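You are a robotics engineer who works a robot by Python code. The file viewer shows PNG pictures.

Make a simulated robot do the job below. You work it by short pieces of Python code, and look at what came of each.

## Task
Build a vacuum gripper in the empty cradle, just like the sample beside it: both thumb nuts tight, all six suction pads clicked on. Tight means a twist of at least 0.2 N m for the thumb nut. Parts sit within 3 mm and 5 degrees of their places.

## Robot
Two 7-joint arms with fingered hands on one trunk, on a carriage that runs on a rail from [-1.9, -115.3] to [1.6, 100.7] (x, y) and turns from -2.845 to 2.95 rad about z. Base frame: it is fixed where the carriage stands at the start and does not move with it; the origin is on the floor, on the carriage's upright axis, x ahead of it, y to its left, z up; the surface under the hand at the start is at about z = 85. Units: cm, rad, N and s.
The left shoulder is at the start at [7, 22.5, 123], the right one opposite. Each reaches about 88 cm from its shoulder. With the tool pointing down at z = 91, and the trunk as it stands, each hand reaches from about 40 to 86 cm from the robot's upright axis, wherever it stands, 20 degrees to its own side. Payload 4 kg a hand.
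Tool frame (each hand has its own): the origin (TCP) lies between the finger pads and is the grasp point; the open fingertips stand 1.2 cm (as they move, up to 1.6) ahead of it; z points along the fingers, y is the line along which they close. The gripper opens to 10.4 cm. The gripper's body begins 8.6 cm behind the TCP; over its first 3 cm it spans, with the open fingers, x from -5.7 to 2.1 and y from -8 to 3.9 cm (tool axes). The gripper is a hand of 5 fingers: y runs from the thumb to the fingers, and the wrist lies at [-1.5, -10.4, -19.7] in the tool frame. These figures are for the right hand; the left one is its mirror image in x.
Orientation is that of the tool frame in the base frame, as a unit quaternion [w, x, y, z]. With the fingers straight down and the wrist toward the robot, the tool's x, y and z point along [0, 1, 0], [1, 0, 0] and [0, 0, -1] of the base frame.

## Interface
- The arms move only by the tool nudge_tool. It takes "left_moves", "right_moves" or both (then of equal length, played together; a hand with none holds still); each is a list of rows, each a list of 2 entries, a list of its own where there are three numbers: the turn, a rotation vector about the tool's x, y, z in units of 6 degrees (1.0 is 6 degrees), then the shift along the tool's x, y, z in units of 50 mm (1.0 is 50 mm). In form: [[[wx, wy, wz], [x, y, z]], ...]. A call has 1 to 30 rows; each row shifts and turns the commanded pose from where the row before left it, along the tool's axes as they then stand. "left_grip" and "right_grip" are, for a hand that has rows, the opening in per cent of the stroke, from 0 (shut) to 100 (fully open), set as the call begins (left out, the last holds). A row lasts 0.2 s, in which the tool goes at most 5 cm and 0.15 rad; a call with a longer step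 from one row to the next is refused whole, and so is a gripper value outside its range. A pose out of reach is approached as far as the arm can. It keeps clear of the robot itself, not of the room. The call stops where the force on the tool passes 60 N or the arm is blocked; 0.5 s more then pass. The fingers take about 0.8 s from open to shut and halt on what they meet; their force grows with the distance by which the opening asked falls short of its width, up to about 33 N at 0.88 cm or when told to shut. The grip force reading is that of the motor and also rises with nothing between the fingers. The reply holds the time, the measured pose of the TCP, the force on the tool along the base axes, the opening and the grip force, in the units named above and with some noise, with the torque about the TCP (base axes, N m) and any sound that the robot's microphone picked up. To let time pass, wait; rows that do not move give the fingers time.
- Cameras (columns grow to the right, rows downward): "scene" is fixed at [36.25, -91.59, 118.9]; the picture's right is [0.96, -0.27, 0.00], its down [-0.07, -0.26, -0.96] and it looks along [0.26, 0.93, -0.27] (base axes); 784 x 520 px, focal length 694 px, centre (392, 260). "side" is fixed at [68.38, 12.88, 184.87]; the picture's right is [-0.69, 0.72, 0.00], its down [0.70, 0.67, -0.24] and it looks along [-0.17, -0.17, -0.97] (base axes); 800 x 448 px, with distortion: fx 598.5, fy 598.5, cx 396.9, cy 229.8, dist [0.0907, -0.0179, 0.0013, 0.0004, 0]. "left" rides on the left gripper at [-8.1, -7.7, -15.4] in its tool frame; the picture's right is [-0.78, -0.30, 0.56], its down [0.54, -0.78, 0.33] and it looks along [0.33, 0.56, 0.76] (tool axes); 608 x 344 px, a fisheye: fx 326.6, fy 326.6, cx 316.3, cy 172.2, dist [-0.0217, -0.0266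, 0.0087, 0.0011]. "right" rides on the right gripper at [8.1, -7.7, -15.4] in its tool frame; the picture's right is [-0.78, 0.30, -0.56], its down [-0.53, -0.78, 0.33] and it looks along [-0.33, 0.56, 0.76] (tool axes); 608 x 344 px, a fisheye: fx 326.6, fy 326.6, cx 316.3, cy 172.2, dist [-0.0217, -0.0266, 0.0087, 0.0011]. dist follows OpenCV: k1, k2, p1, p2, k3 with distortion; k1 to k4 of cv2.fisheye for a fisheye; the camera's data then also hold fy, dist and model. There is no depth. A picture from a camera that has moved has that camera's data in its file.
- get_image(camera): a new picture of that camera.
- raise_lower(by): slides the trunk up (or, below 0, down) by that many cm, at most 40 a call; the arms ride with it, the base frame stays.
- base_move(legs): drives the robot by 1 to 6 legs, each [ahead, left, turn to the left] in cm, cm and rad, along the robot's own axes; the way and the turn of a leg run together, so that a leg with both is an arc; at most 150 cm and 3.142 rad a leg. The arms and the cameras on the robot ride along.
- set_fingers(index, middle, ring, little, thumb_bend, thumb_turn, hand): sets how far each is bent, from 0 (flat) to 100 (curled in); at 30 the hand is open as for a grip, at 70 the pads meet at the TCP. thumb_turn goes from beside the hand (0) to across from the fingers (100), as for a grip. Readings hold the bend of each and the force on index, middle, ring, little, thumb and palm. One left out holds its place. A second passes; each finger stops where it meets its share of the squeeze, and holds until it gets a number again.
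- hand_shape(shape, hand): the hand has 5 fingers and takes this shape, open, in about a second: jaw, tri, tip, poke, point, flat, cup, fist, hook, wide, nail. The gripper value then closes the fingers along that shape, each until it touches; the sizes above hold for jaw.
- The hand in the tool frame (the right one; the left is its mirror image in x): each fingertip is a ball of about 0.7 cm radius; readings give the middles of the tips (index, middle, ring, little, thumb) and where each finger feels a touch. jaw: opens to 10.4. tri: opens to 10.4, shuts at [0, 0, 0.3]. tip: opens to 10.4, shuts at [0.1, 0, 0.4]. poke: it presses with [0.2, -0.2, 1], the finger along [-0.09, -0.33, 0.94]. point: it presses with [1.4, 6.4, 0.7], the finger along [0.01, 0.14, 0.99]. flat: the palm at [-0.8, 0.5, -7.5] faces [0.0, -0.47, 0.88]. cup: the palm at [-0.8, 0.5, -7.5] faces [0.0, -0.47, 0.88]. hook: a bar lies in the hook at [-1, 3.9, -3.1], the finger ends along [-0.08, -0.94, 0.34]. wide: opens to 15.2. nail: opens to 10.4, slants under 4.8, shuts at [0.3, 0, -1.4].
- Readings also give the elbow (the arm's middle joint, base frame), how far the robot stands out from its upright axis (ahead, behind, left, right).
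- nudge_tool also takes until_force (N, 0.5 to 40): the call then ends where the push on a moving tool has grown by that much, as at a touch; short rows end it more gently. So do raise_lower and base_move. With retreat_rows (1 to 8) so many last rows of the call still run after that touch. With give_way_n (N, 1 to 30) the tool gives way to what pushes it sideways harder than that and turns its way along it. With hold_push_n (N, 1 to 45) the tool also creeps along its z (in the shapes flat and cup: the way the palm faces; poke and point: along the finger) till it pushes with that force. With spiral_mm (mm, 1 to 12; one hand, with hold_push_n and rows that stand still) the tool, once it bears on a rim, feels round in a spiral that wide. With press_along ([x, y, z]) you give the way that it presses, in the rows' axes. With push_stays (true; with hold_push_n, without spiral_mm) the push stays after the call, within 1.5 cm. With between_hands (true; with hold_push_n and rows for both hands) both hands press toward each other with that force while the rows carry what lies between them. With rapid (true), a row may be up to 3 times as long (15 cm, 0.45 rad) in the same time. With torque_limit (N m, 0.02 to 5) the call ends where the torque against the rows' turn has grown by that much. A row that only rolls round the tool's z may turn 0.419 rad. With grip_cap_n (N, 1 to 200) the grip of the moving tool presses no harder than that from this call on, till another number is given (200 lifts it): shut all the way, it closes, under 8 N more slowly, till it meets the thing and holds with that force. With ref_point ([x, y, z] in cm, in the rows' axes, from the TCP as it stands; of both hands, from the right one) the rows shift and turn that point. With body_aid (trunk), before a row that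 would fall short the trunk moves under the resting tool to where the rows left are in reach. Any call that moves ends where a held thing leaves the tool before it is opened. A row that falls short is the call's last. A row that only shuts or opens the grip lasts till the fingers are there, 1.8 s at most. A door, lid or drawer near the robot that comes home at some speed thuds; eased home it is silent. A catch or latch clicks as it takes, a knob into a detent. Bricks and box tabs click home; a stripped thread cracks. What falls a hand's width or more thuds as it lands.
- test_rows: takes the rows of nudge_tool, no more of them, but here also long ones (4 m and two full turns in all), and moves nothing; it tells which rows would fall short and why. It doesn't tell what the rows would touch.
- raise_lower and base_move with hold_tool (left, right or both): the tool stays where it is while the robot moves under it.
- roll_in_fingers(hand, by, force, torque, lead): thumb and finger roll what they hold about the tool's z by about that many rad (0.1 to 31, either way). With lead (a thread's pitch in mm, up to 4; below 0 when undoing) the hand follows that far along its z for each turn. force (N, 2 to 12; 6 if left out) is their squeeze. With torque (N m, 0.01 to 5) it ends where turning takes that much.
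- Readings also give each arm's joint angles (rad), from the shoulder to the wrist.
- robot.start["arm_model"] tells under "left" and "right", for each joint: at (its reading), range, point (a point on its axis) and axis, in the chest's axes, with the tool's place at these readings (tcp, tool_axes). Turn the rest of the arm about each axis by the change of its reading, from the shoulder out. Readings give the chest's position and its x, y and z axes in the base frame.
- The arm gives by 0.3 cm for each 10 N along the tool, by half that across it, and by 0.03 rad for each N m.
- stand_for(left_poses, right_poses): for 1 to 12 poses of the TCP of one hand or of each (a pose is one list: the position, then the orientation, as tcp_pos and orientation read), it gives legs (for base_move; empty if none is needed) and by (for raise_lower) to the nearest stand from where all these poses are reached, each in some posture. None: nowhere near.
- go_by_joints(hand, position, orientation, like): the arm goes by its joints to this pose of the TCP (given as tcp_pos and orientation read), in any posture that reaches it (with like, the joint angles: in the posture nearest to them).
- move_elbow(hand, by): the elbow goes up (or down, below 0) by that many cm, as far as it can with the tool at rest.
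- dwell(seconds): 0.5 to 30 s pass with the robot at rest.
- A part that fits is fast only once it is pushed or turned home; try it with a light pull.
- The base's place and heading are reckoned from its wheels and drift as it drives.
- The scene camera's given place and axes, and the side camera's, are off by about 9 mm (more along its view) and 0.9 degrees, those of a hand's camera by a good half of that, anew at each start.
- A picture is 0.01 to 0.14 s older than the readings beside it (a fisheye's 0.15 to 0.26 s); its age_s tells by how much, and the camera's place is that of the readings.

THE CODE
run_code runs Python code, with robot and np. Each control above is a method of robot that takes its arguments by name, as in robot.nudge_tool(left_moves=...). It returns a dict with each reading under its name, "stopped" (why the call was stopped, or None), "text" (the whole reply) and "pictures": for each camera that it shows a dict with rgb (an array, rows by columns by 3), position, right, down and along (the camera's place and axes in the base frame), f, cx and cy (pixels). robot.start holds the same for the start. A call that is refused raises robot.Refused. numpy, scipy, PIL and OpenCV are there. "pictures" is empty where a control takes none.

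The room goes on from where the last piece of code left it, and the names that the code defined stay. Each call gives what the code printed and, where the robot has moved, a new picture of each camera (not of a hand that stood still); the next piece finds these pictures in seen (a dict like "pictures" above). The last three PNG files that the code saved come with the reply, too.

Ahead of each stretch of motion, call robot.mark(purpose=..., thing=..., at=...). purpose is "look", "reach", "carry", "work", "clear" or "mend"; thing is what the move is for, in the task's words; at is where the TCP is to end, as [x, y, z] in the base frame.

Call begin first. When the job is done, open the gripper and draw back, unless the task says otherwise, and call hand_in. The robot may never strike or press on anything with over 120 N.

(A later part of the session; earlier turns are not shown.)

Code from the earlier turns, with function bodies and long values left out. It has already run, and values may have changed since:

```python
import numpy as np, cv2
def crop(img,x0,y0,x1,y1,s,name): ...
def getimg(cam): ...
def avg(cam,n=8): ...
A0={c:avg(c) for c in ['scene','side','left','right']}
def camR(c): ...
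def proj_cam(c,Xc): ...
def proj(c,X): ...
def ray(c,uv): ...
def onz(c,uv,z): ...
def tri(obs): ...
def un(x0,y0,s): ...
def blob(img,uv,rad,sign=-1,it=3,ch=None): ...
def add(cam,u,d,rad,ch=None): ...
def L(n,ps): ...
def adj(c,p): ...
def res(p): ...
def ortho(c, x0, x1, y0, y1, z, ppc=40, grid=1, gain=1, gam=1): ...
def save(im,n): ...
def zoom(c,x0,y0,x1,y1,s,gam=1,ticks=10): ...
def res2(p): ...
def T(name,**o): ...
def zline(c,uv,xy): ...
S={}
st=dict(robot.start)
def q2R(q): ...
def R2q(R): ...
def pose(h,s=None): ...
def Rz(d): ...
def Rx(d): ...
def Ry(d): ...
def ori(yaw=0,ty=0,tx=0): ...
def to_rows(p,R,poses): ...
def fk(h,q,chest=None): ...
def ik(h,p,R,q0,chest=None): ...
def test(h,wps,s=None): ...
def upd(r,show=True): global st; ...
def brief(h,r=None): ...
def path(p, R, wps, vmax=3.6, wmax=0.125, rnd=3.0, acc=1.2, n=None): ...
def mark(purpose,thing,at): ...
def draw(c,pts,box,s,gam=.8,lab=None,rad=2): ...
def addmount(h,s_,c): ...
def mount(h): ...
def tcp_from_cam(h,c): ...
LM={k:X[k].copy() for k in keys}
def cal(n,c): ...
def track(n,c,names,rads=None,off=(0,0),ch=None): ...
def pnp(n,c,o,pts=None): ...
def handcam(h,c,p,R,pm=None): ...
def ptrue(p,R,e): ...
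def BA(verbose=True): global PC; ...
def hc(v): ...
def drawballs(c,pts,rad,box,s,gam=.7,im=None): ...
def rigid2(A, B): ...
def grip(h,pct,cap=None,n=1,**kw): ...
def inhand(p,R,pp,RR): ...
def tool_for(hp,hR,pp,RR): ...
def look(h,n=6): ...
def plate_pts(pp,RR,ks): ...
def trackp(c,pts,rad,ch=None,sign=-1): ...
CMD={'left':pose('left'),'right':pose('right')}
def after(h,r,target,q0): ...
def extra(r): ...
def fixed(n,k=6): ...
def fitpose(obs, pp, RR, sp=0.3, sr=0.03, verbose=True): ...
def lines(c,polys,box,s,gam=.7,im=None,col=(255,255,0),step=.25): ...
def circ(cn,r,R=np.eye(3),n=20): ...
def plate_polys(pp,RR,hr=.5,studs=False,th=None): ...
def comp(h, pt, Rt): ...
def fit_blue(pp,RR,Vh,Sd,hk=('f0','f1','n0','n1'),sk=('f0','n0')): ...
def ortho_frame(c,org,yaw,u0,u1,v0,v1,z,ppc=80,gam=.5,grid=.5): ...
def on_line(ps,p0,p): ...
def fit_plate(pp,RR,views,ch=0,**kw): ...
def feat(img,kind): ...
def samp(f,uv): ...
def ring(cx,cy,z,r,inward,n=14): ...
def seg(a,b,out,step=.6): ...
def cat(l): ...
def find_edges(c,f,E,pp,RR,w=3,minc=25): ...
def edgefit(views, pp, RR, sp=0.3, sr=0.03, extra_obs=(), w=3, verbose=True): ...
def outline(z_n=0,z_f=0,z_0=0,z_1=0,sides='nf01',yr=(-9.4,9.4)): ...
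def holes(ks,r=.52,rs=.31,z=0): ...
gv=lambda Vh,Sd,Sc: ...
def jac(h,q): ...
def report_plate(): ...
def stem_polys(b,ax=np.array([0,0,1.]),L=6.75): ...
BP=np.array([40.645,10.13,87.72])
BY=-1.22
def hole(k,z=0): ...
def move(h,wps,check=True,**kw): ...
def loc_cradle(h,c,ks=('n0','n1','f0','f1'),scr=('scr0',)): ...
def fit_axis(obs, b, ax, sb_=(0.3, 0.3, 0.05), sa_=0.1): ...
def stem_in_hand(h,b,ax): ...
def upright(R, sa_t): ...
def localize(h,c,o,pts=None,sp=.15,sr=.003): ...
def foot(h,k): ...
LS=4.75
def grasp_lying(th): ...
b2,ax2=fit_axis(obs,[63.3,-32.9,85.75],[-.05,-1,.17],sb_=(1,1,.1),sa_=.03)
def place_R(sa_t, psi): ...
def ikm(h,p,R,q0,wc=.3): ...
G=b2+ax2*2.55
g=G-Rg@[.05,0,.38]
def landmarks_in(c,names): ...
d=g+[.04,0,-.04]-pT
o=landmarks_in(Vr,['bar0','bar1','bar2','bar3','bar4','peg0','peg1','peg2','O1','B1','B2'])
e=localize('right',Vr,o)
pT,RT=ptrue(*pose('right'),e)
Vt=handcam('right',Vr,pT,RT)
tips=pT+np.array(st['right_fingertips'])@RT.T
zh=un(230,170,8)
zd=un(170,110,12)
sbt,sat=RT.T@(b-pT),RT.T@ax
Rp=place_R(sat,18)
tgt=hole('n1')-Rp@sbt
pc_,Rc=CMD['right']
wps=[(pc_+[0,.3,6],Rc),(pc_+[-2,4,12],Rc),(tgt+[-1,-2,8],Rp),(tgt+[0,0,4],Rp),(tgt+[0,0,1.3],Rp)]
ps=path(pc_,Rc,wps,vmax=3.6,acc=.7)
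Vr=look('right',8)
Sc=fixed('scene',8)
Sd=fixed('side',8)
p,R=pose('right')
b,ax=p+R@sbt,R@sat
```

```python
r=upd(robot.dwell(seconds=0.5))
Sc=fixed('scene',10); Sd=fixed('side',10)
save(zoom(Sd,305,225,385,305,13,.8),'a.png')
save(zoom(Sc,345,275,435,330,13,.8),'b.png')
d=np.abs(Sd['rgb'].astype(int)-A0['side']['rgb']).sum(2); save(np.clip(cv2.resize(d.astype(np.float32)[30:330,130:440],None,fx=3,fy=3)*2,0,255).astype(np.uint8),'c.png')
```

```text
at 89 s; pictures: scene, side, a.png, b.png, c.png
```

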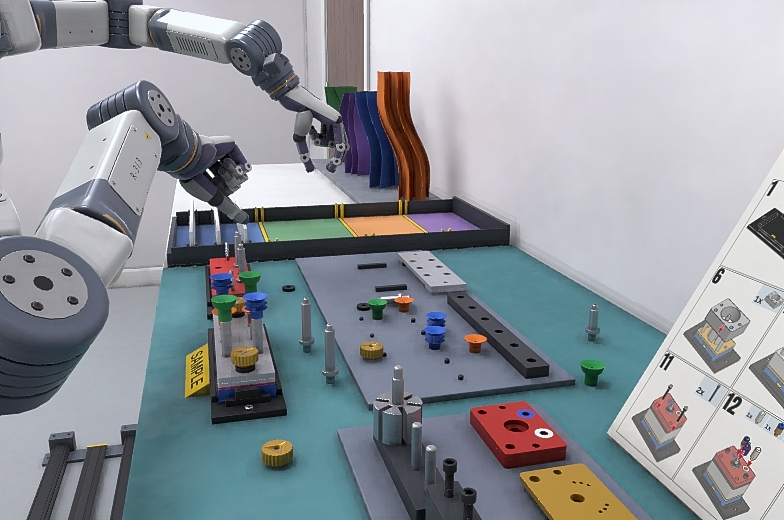

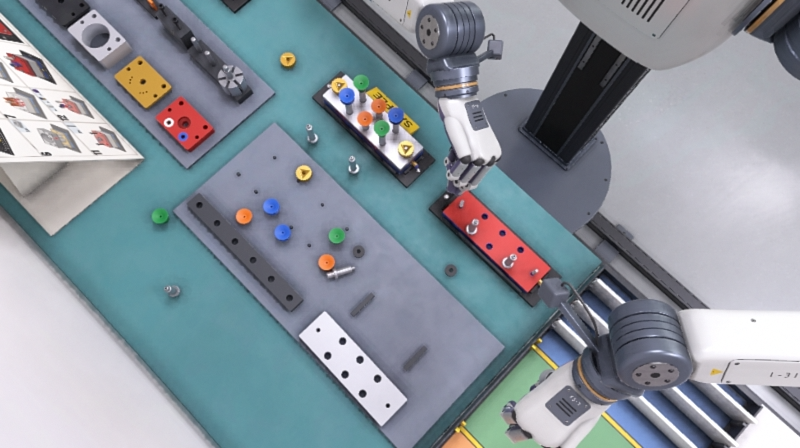

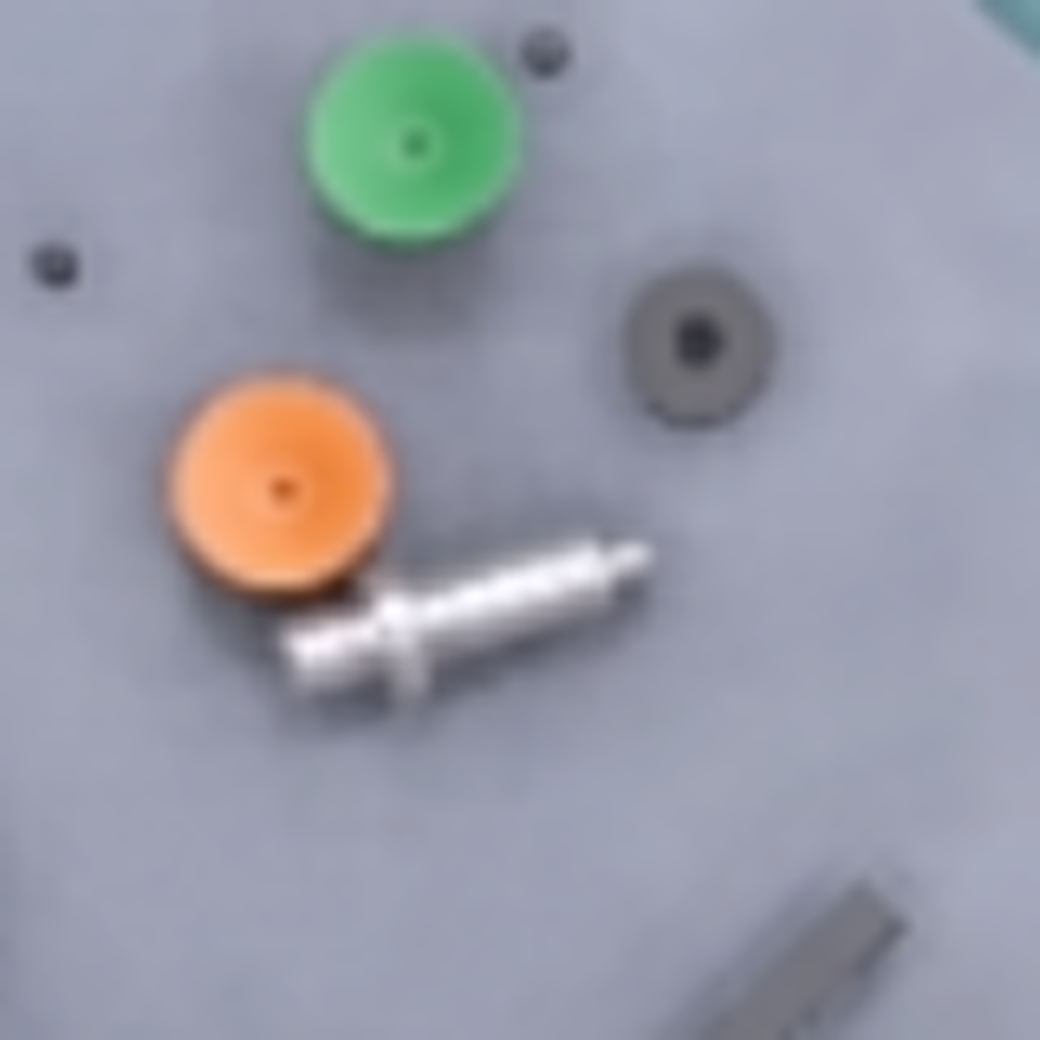

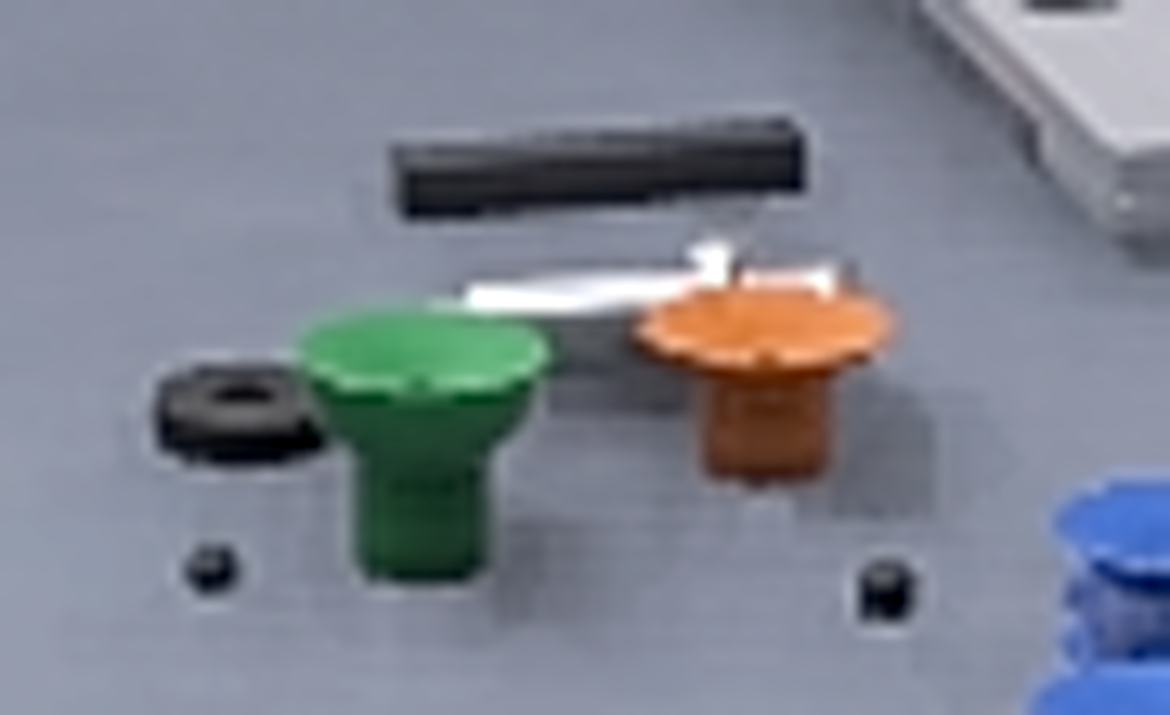

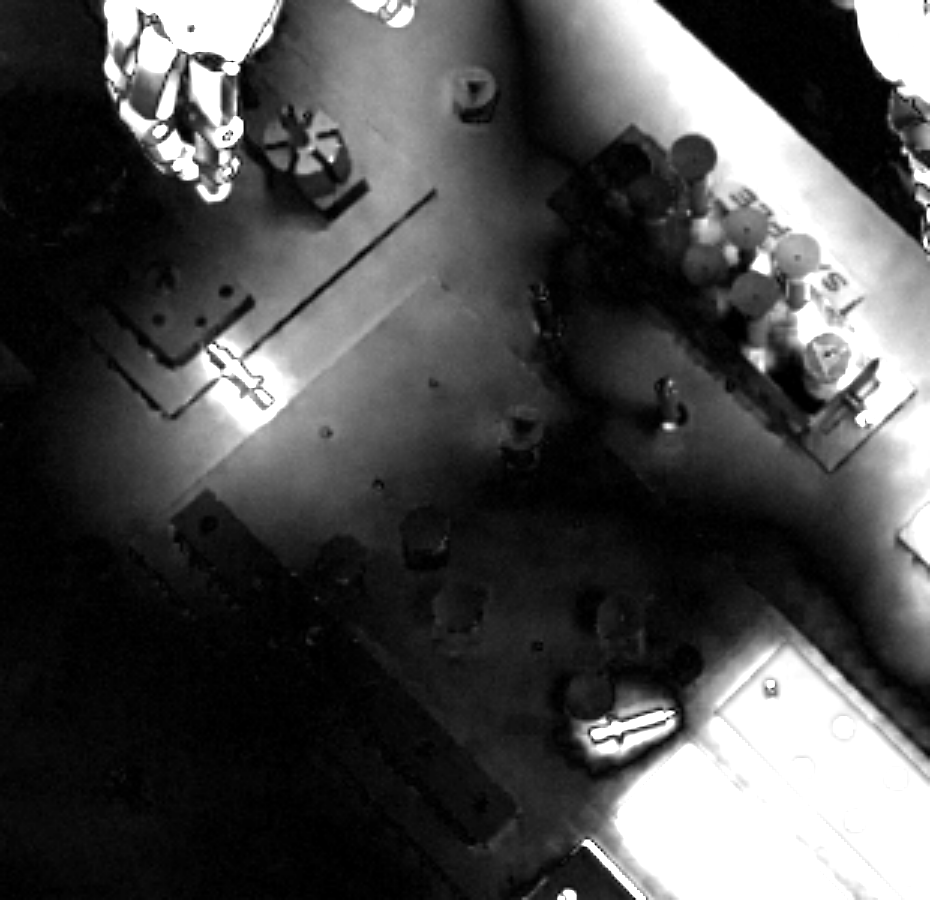

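```python
CMD['right']=pose('right')
SA0r=np.array([0,.04,-.999]); SB0s=np.array([0,.09,3.65])
S1=np.r_[S['S1'][:2],85.1]; Rg=upright(ori(-8),SA0r); g=S1-Rg@SB0s
mark('reach','short stem',g)
r=upd(robot.hand_shape(shape='tri',hand='right'))
pc_,Rc=CMD['right']
r=move('right',[(np.array([66,-12,99.]),upright(ori(15),SA0r)),(g+[0,0,5.5],Rg),(g+[0,0,2.9],Rg)],grip=20,hold=2,vmax=4.2,rnd=3)
Vr=look('right'); Sc=fixed('scene'); p,R=pose('right'); tips=p+np.array(st['right_fingertips'])@R.T
save(lines(Vr,stem_polys(S1,L=LS),(230,170,360,290),8,step=1,im=drawballs(Vr,tips[[0,1,4]],.7,(230,170,360,290),8)),'a.png')
save(lines(Sc,stem_polys(S1,L=LS),(555,250,635,350),10,step=1,im=drawballs(Sc,tips[[0,1,4]],.7,(555,250,635,350),10)),'b.png')
```

```text
right t 94.3 stop: None pos [ 82.84 -21.63  91.89] rot(vs down,deg) [-0.486 -2.108 -7.703] F [1.2, -0.2, 0.2] T [0.01, -0.02, 0.02] w 2.01 gf 0.1
   tips [[0.96, 1.86, 0.4], [-0.89, 1.67, 0.41], [-2.46, -0.74, -5.51], [-3.65, -0.85, -6.2], [0.02, -1.81, 0.3]] ff [0.1, 0.1, 0.1, 0.0, 0.1, 0.1] q [1.239, 0.093, -0.623, 0.379, 0.396, -0.894, 0.339] chest z 123.02
   err [0.146 0.107 0.247] [-0.319  0.204  0.29 ]
   > left_mean force: [0.11, -0.04, -0.03]
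   > right_mean force: [0.02, -0.15, 0.29]
at 94 s; pictures: scene, right, side, a.png, b.png
```

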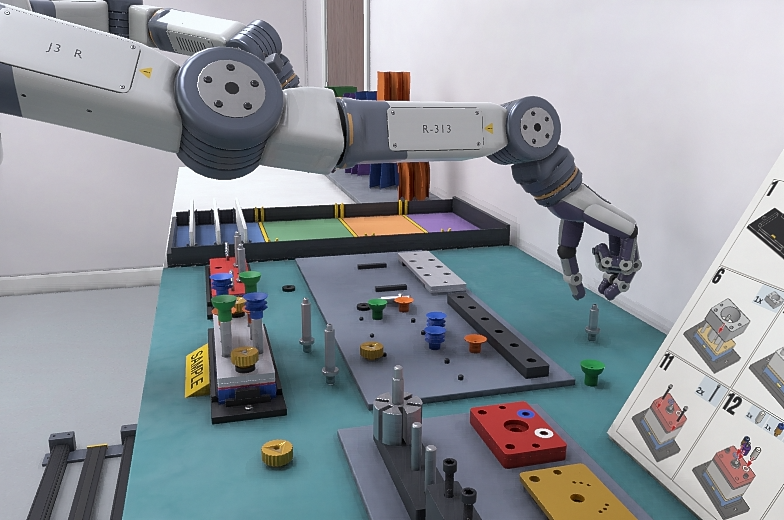

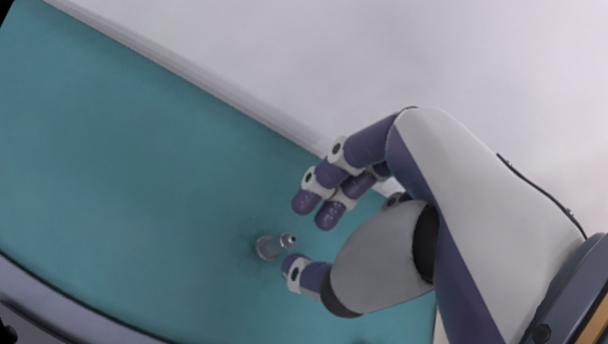

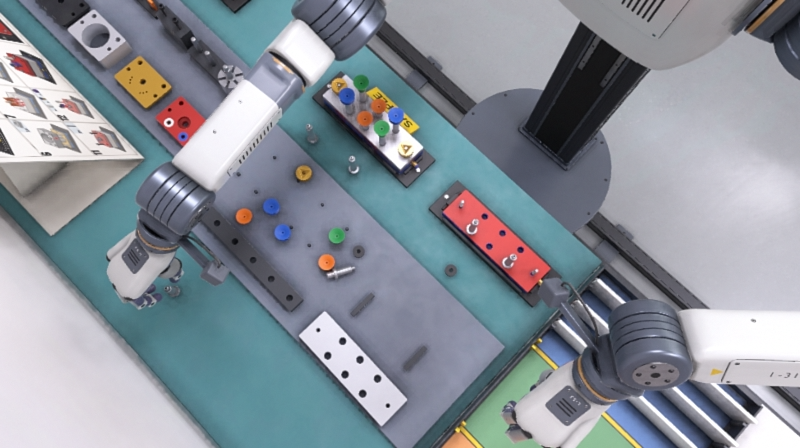

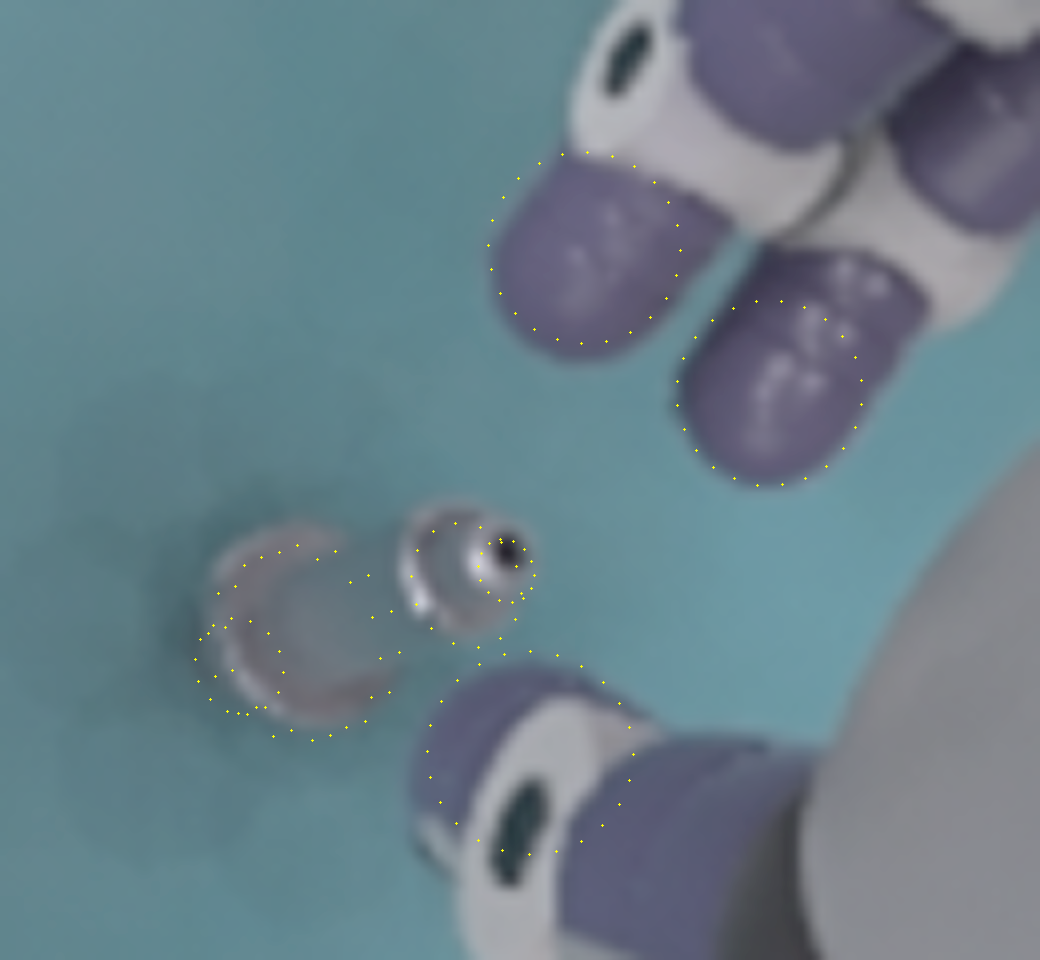

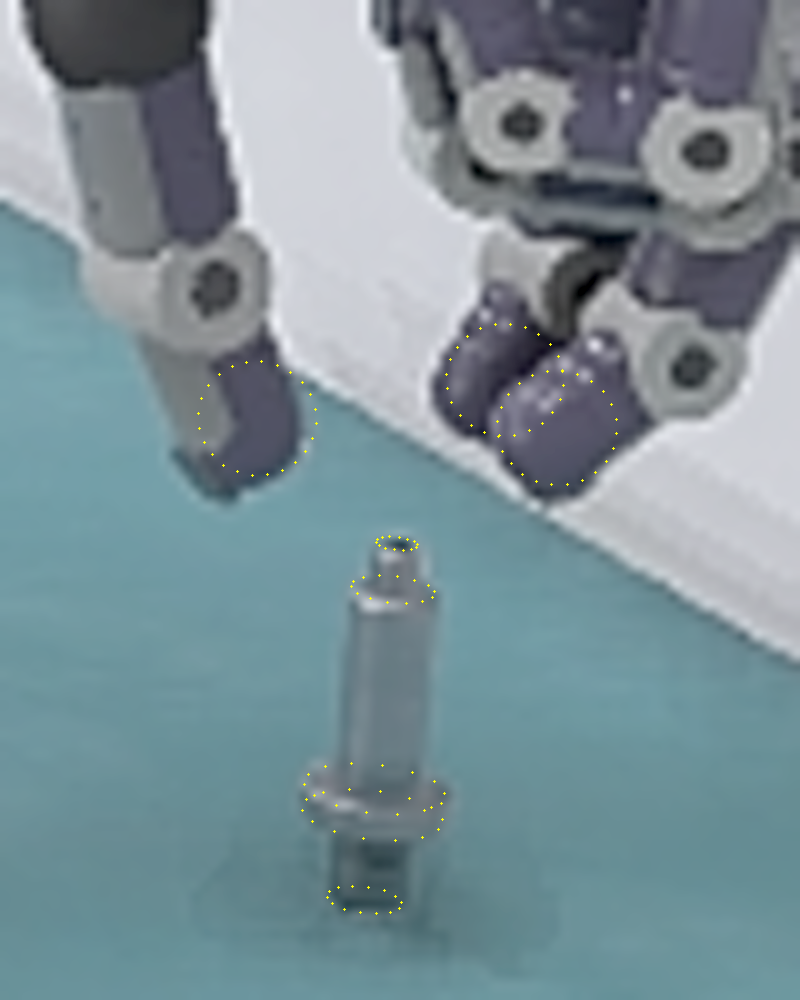

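```python
uv=blob(Vr['rgb'],un(230,170,8)(505,553),3.5); t=onz(Vr,uv,89.97); print(t)
b0=np.r_[t[:2],85.22]; g=b0-Rg@SB0s
pc_,Rc=CMD['right']; p,R=pose('right')
r=move('right',[(pc_+g-p,Rc)],vmax=1.2,acc=.5)
r=grip('right',0,cap=6,n=1); print(st.get('right_touch'))
Vr=look('right'); Sc=fixed('scene'); p,R=pose('right')
save(lines(Vr,stem_polys(p+R@SB0s,R@SA0r,L=LS),(240,170,360,280),8,step=1),'a.png')
save(lines(Sc,stem_polys(S1,L=LS),(555,250,635,350),10,step=1),'b.png')
```

```text
[ 83.035 -21.696  89.97 ]
right t 95.7 stop: None pos [ 82.67 -21.71  88.83] rot(vs down,deg) [-0.568 -2.191 -7.627] F [0.3, 0.5, 0.8] T [0.01, -0.01, -0.01] w 2.01 gf 0.1
   tips [[0.96, 1.86, 0.4], [-0.89, 1.67, 0.41], [-2.46, -0.74, -5.51], [-3.65, -0.85, -6.2], [0.02, -1.81, 0.3]] ff [0.0, 0.0, 0.1, 0.1, 0.0, 0.0] q [1.283, 0.028, -0.607, 0.15, 0.41, -0.74, 0.283] chest z 123.02
   err [0.015 0.06  0.213] [-0.407  0.127  0.363]
right t 97.3 stop: None pos [ 82.66 -21.71  88.81] rot(vs down,deg) [-0.568 -2.189 -7.541] F [-1.1, -1.0, -1.1] T [0.02, -0.06, -0.03] w 0.0 gf 6.4
   tips [[1.04, 0.68, 0.47], [-0.86, 0.75, 0.38], [-2.5, -0.74, -6.15], [-3.61, -0.7, -6.67], [-0.06, -0.8, 0.28]] ff [3.8, 3.3, 0.0, 0.1, 5.9, 0.1] q [1.283, 0.04, -0.723, 0.169, 0.511, -0.749, 0.302] chest z 122.91
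[[0.59, 0.34, 0.51], [-0.38, 0.38, 0.39], None, None, [0.15, -0.45, 0.32]]
at 97 s; pictures: scene, right, side, a.png, b.png
```

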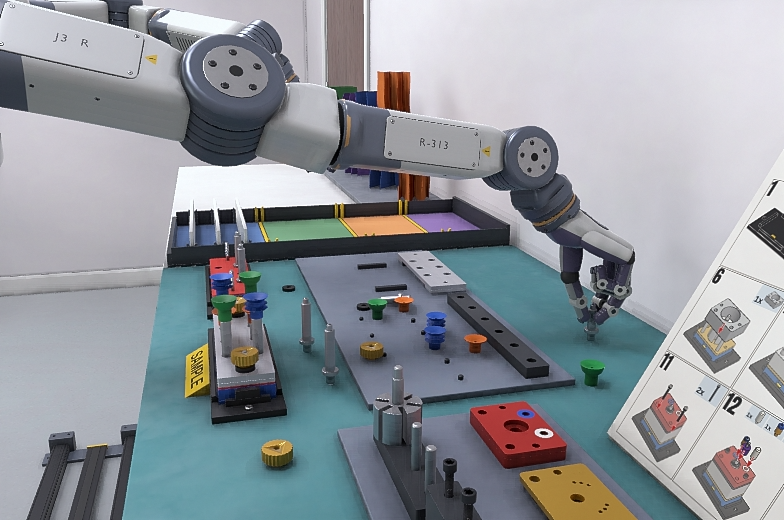

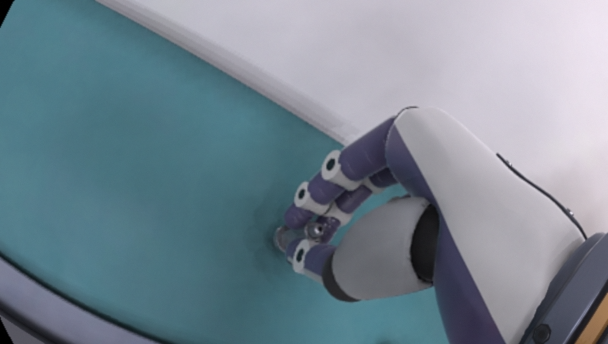

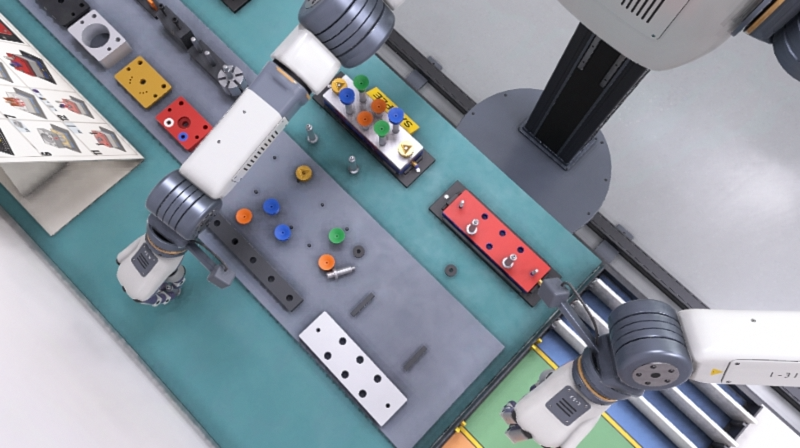

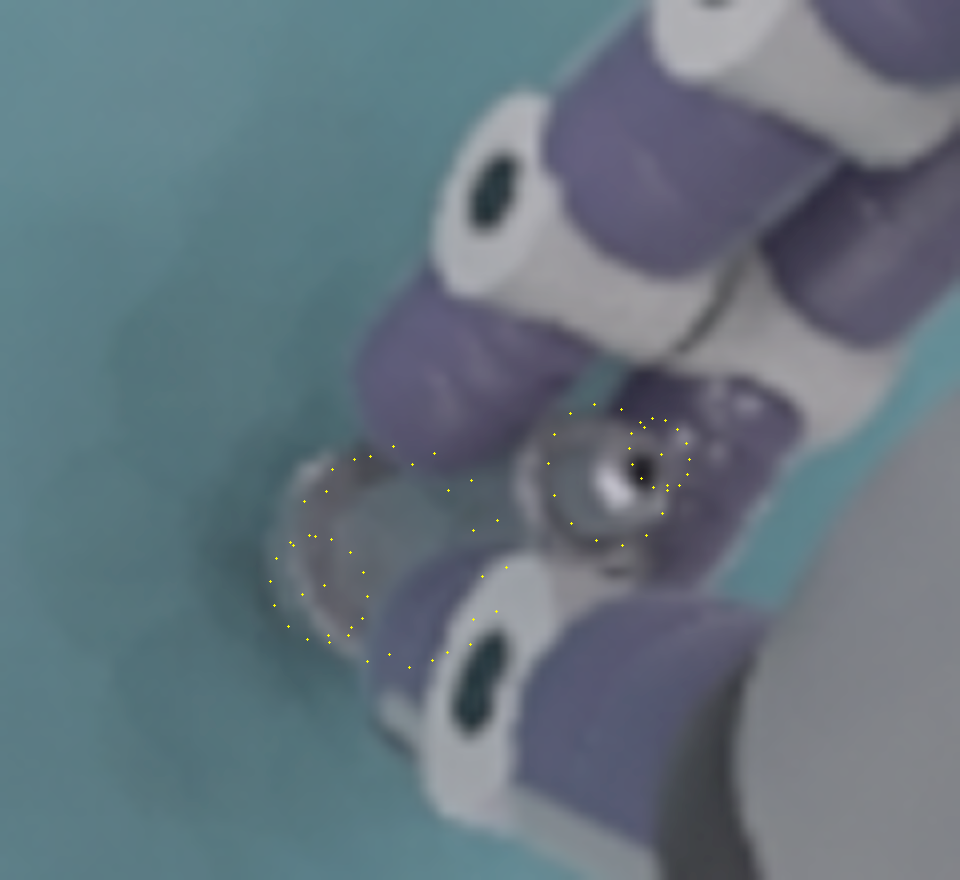

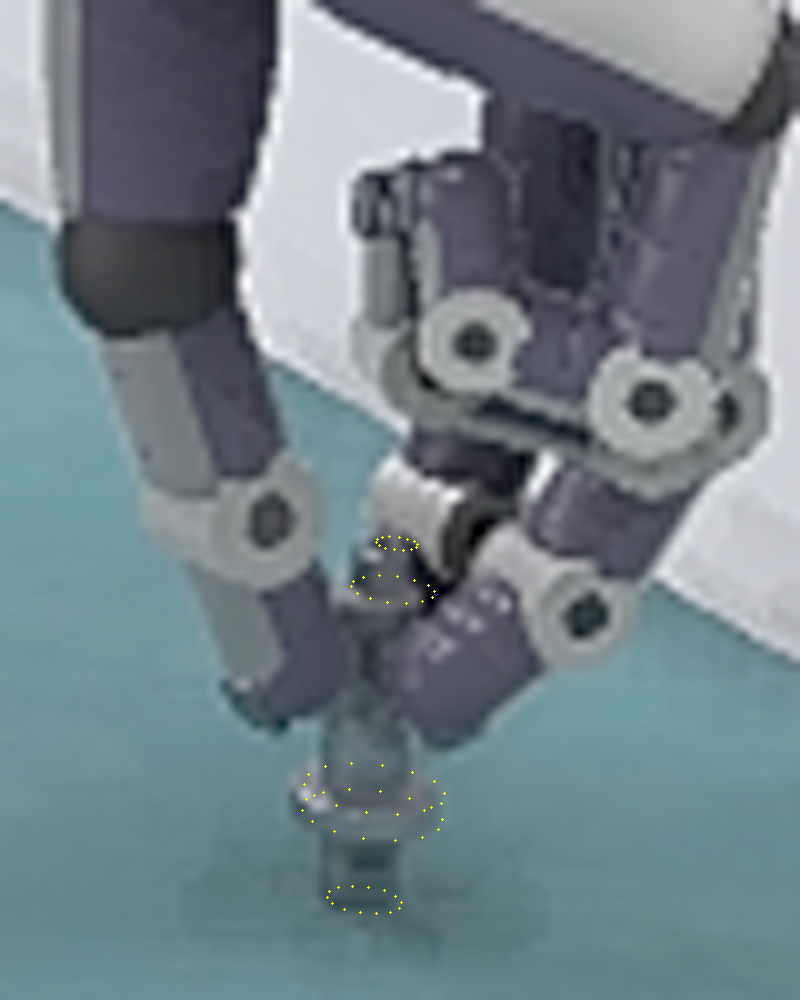

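```python
zh=un(240,170,8)
b,ax=fit_axis([(Vr,LS,zh(641,472),.4),(Vr,1.45,zh(383,547),.7)],p+R@SB0s,[0,0,1],sb_=(.3,.3,.02))
sbt,sat=stem_in_hand('right',b,ax); print(sbt,sat)
Rt=upright(ori(25),sat); tgt=hole('f1')-Rt@sbt
mark('carry','short stem',tgt-[0,0,1.15])
pc_,Rc=CMD['right']
r=move('right',[(pc_+[-.3,0,6],Rc),(tgt+[6,-1.5,4.0],Rt),(tgt+[0,0,3.4],Rt),(tgt+[0,0,.55],Rt)],hold=2,vmax=4,acc=.7,rnd=2)
Vr=look('right'); Sd=fixed('side'); Sc=fixed('scene'); p,R=pose('right'); b,ax=p+R@sbt,R@sat
save(lines(Vr,stem_polys(b,ax,LS)+plate_polys(BP,Rz(BY)),(150,130,370,344),5.5,step=1),'a.png')
save(lines(Sd,stem_polys(b,ax,LS),(455,195,535,285),11,step=1),'b.png')
```

```text
stem bottom [ 82.913 -21.501  85.166] lean x,y (deg) [-2.368 -1.45 ] res [-0.  -0.   0.2  0.1]
[0.268 0.082 3.648] [-0.038  0.001 -0.999]
right t 102.1 stop: None pos [42.17 10.05 91.98] rot(vs down,deg) [-2.206 -0.409 25.002] F [0.9, 0.4, -0.6] T [0.02, 0.01, 0.0] w 0.0 gf 6.6
   tips [[1.04, 0.68, 0.47], [-0.89, 0.61, 0.38], [-2.53, -0.57, -6.45], [-3.73, -0.5, -6.95], [-0.06, -0.8, 0.28]] ff [3.9, 3.4, 0.0, 0.0, 5.7, 0.0] q [0.747, 0.105, -1.208, 1.986, 0.243, -1.714, 0.906] chest z 123.05
   err [-0.051  0.108  0.054] [-0.11   0.105  0.002]
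   > left_mean force: [0.16, 0.25, -0.13]
   > right_mean force: [0.06, 0.01, -0.59]
at 102 s; pictures: scene, right, side, a.png, b.png
```

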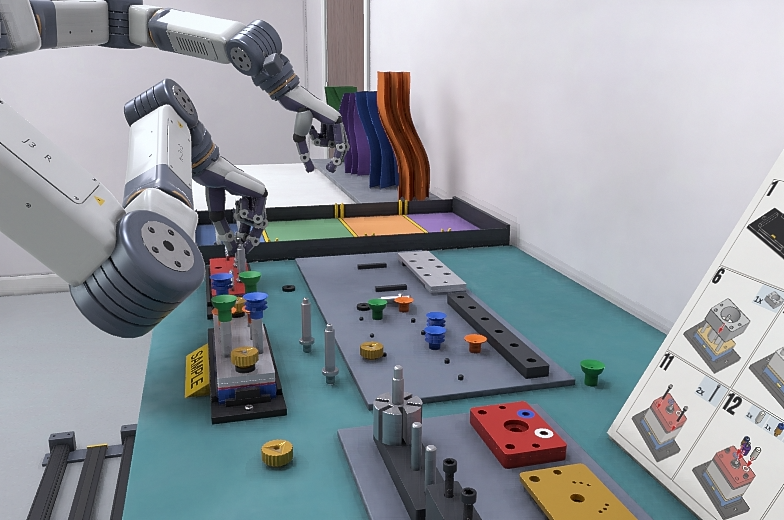

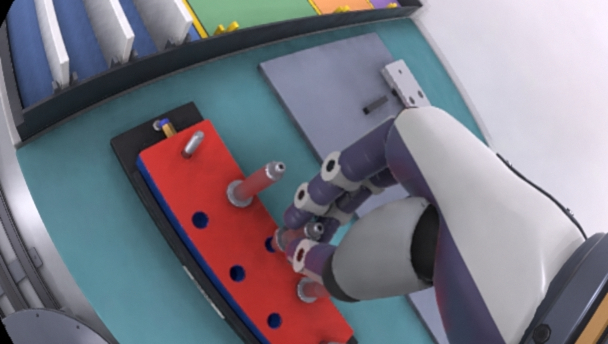

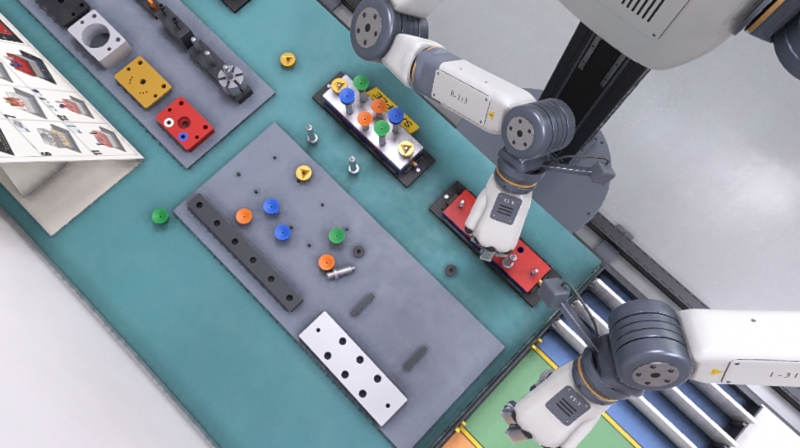

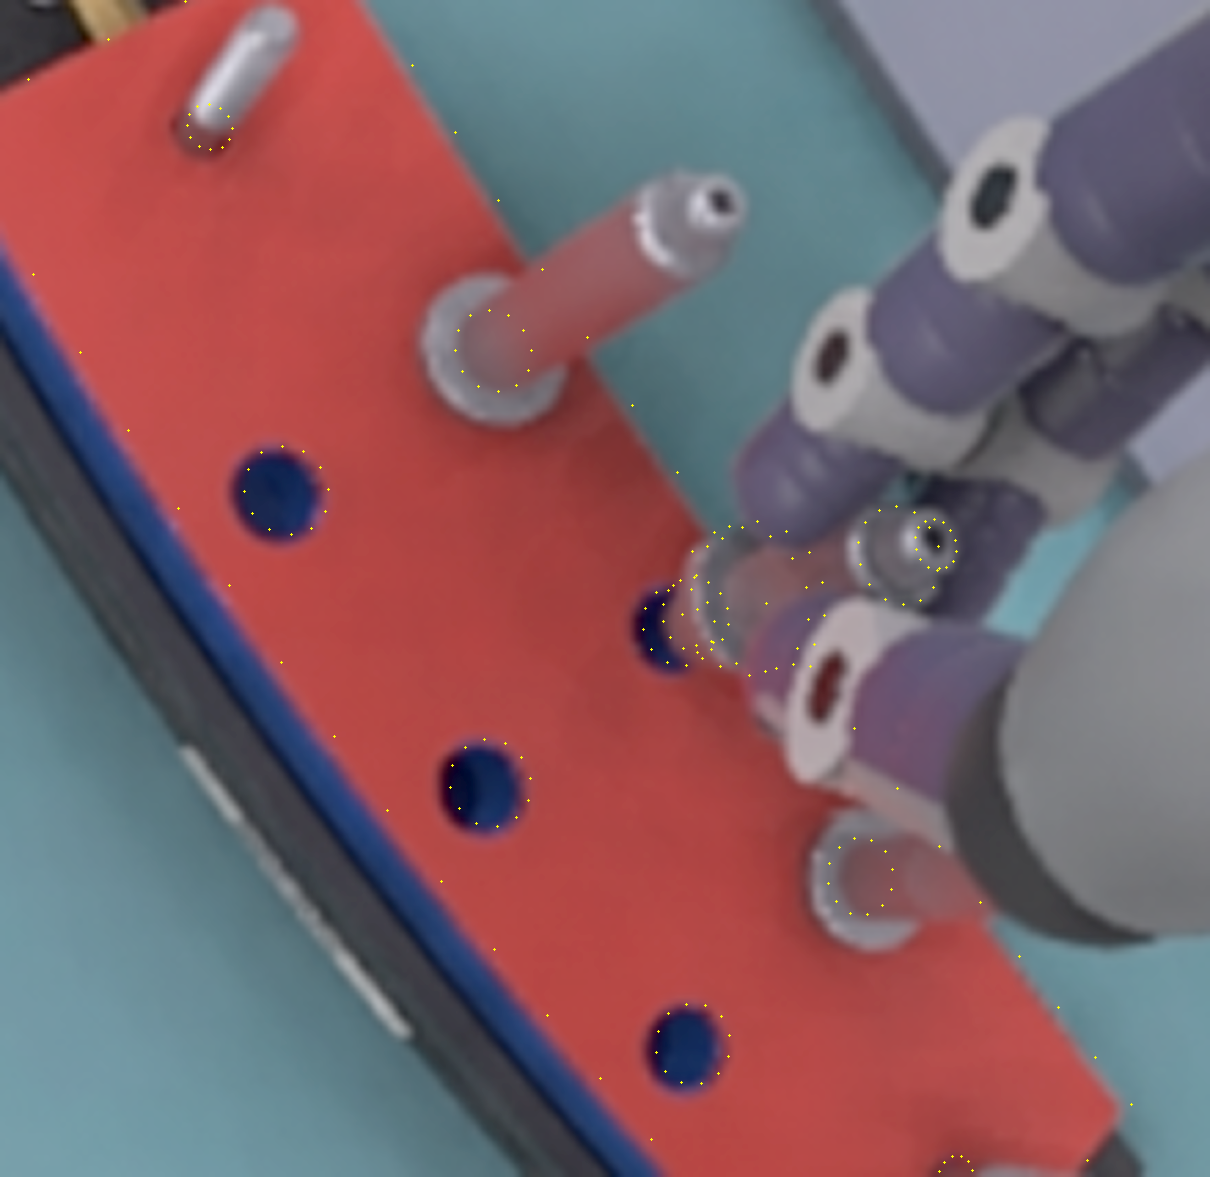

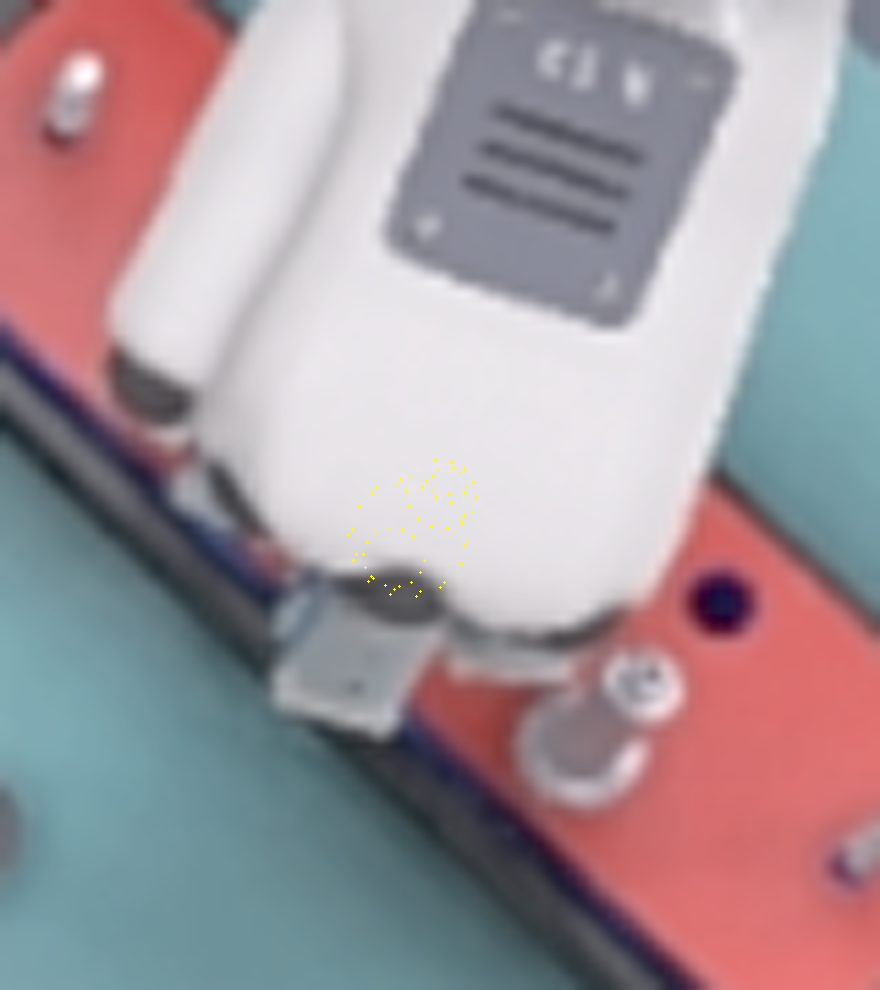

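```python
e,Vt=loc_cradle('right',Vr,ks=('n0','n1','n2'),scr=())
pT,RT=ptrue(p,R,e); zh=un(150,130,5.5)
b,ax=fit_axis([(Vt,LS,zh(932,540),.4),(Vt,1.45,zh(759,595),.7)],pT+RT@sbt,RT@sat,sb_=(.3,.3,.02))
d=b-hole('f1'); print('foot - hole',d)
def insert(h,d,depth=1.3,F=3):
    pc_,Rc=CMD[h]; a=pc_-[d[0],d[1],d[2]-.2]; z0=pc_[2]
    r=move(h,[(a,Rc),(a-[0,0,.2+depth],Rc)],vmax=.25,acc=.1,rnd=.08,until_force=F,hold=1)
    print('foot depth by command',d[2]-(z0-CMD[h][0][2])); return r
r=insert('right',d)
Vr=look('right'); e,Vt=loc_cradle('right',Vr,ks=('n0','n1','n2'),scr=())
save(lines(Vt,stem_polys(hole('f1',-1.15),L=LS),(240,170,360,280),8,step=1),'a.png')
```

```text
loc e [ 0.123 -0.014  0.008] [-0.005 -0.009  0.005] res [0.  0.1 0. ]
stem bottom [42.328 10.175 88.332] lean x,y (deg) [-0.168  0.871] res [ 0.  0. -0. -0.]
foot - hole [0.083 0.079 0.612]
right t 104.5 stop: None pos [42.23  9.96 90.04] rot(vs down,deg) [-2.206 -0.572 25.002] F [-0.1, 0.3, 1.5] T [-0.01, -0.01, -0.01] w 0.0 gf 6.4
   tips [[0.92, 0.79, 0.33], [-0.89, 0.61, 0.38], [-2.53, -0.57, -6.45], [-3.73, -0.5, -6.95], [-0.06, -0.8, 0.28]] ff [4.9, 3.8, 0.0, 0.0, 6.6, 0.1] q [0.719, 0.122, -1.229, 1.965, 0.215, -1.665, 0.909] chest z 123.06
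   err [0.092 0.097 0.027] [-0.075 -0.054  0.005]
foot depth by command -1.2999999999999972
loc e [ 0.084 -0.008  0.004] [ 0.017 -0.004 -0.001] res [0.1 0.1 0. ]
at 105 s; pictures: scene, right, side, a.png
```

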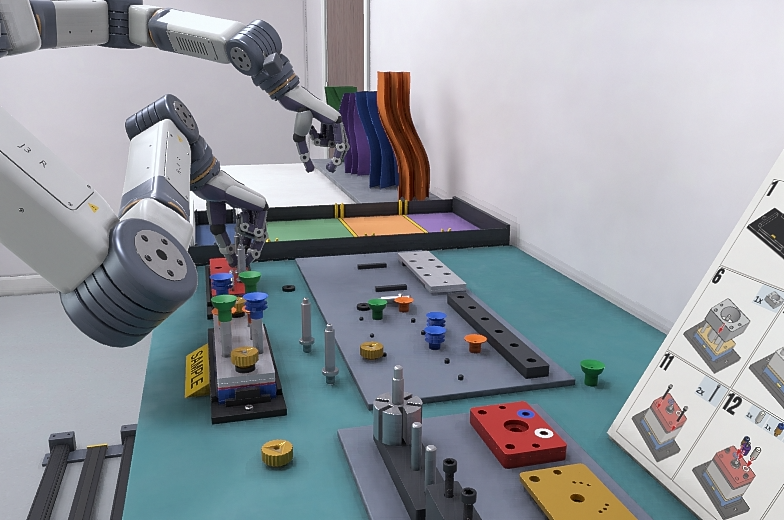

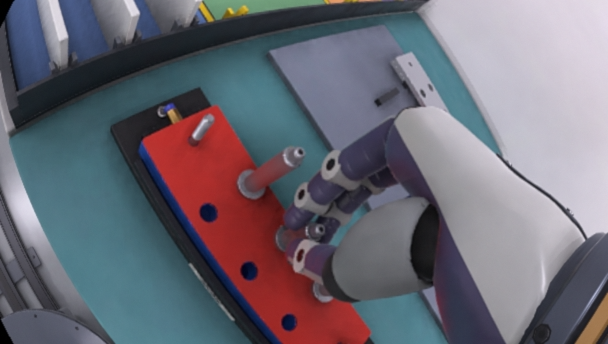

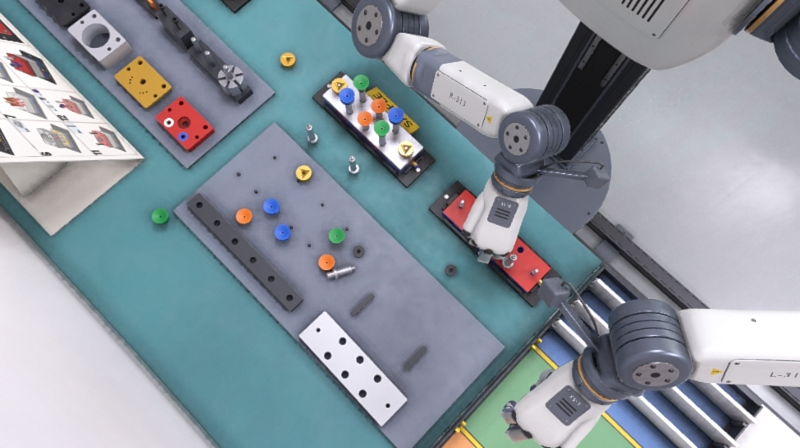

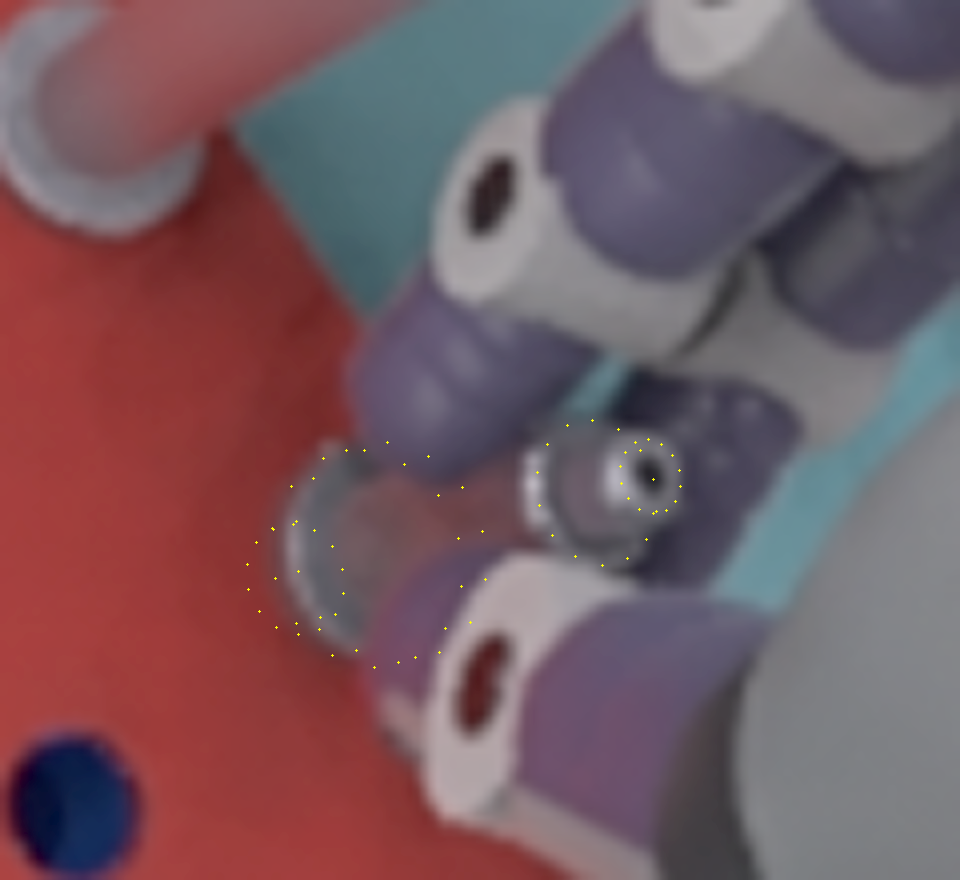

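```python
mark('clear','short stem',pose('right')[0]+[0,0,6])
r=grip('right',18,n=1)
SB0r=np.array([.1,.06,4.9]); SA0r=np.array([-.01,.025,-1.]); SA0r/=np.linalg.norm(SA0r)
L2=np.r_[S['L2'][:2],85.1]; Rg2=upright(ori(35),SA0r); g2=L2-Rg2@SB0r
mark('reach','long stem',g2)
pc_,Rc=CMD['right']
r=move('right',[(pc_+[0,0,6.5],Rc),(g2+[0,3,6.5],Rg2),(g2+[0,0,5.5],Rg2),(g2+[0,0,3.6],Rg2)],hold=1,vmax=4,rnd=2.5)
Sc=fixed('scene',10); Sd=fixed('side',10)
zd=un(305,225,13); zs_=un(345,275,13)
ZT=85.87
b3,ax3=fit_axis([(Sd,0,zd(290,664),.5),(Sd,1.33,zd(398,636),.4),(Sd,4.15,zd(608,574),.5),(Sd,LS,zd(657,558),.6)],[64,-5.6,ZT+1.08],[-.87,.47,-.135],sb_=(1,1,.01),sa_=.3)
# it rests on collar and shoulder: hold that slope
h2=ax3[:2]/np.linalg.norm(ax3[:2]); ax3=np.r_[h2*np.cos(.14),-np.sin(.14)]; cl=onz(Sd,zd(398,636),ZT+.89); b3=cl-1.33*ax3
print(b3,ax3,np.degrees(np.arctan2(-h2[1],-h2[0])))
save(lines(Sd,stem_polys(b3,ax3,LS),(315,250,365,295),20,step=1),'a.png')
save(lines(Sc,stem_polys(b3,ax3,LS),(370,283,420,318),20,step=1),'b.png')
print('O2',T('O2',side=zd(283,488),scene=zs_(768,357)),LM['O2'])
```

```text
right t 105.9 stop: None pos [42.13 10.   89.98] rot(vs down,deg) [-2.206 -0.409 25.002] F [-0.5, 0.2, 0.2] T [0.01, 0.01, 0.02] w 1.73 gf 0.0
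   tips [[0.91, 1.64, 0.35], [-0.92, 1.7, 0.38], [-2.47, -0.66, -5.81], [-3.66, -0.88, -6.25], [-0.02, -1.69, 0.3]] ff [0.0, 0.1, 0.0, 0.0, 0.0, 0.0] q [0.717, 0.122, -1.23, 1.963, 0.213, -1.663, 0.909] chest z 123.05
right t 108.8 stop: None pos [ 47.76 -15.79  93.7 ] rot(vs down,deg) [-0.411 -1.563 34.972] F [-0.3, -1.0, 1.1] T [-0.04, 0.0, -0.01] w 1.72 gf 0.0
   tips [[0.91, 1.64, 0.35], [-0.92, 1.7, 0.38], [-2.51, -0.65, -5.52], [-3.68, -0.86, -6.18], [-0.02, -1.69, 0.3]] ff [0.0, 0.0, 0.1, 0.0, 0.0, 0.0] q [0.684, 0.932, -0.862, 2.183, 0.85, -1.18, 0.433] chest z 123.01
   err [-0.093  0.066  0.102] [-0.275 -0.088 -0.03 ]
stem bottom [64.174 -5.684 86.95 ] lean x,y (deg) [ 427.609 -230.752] res [ 0.5  0.1 -0.5 -0.1  0.3 -0.2 -0.2  0.2]
[64.153 -5.657 86.946] [-0.871  0.47  -0.14 ] -28.35277360912045
O2 [62.703 -7.361 87.102] [-0.1  0.  -0.1 -0. ]
O2 [62.703 -7.361 87.102] [62.688 -7.349 87.108]
at 109 s; pictures: scene, right, side, a.png, b.png
```

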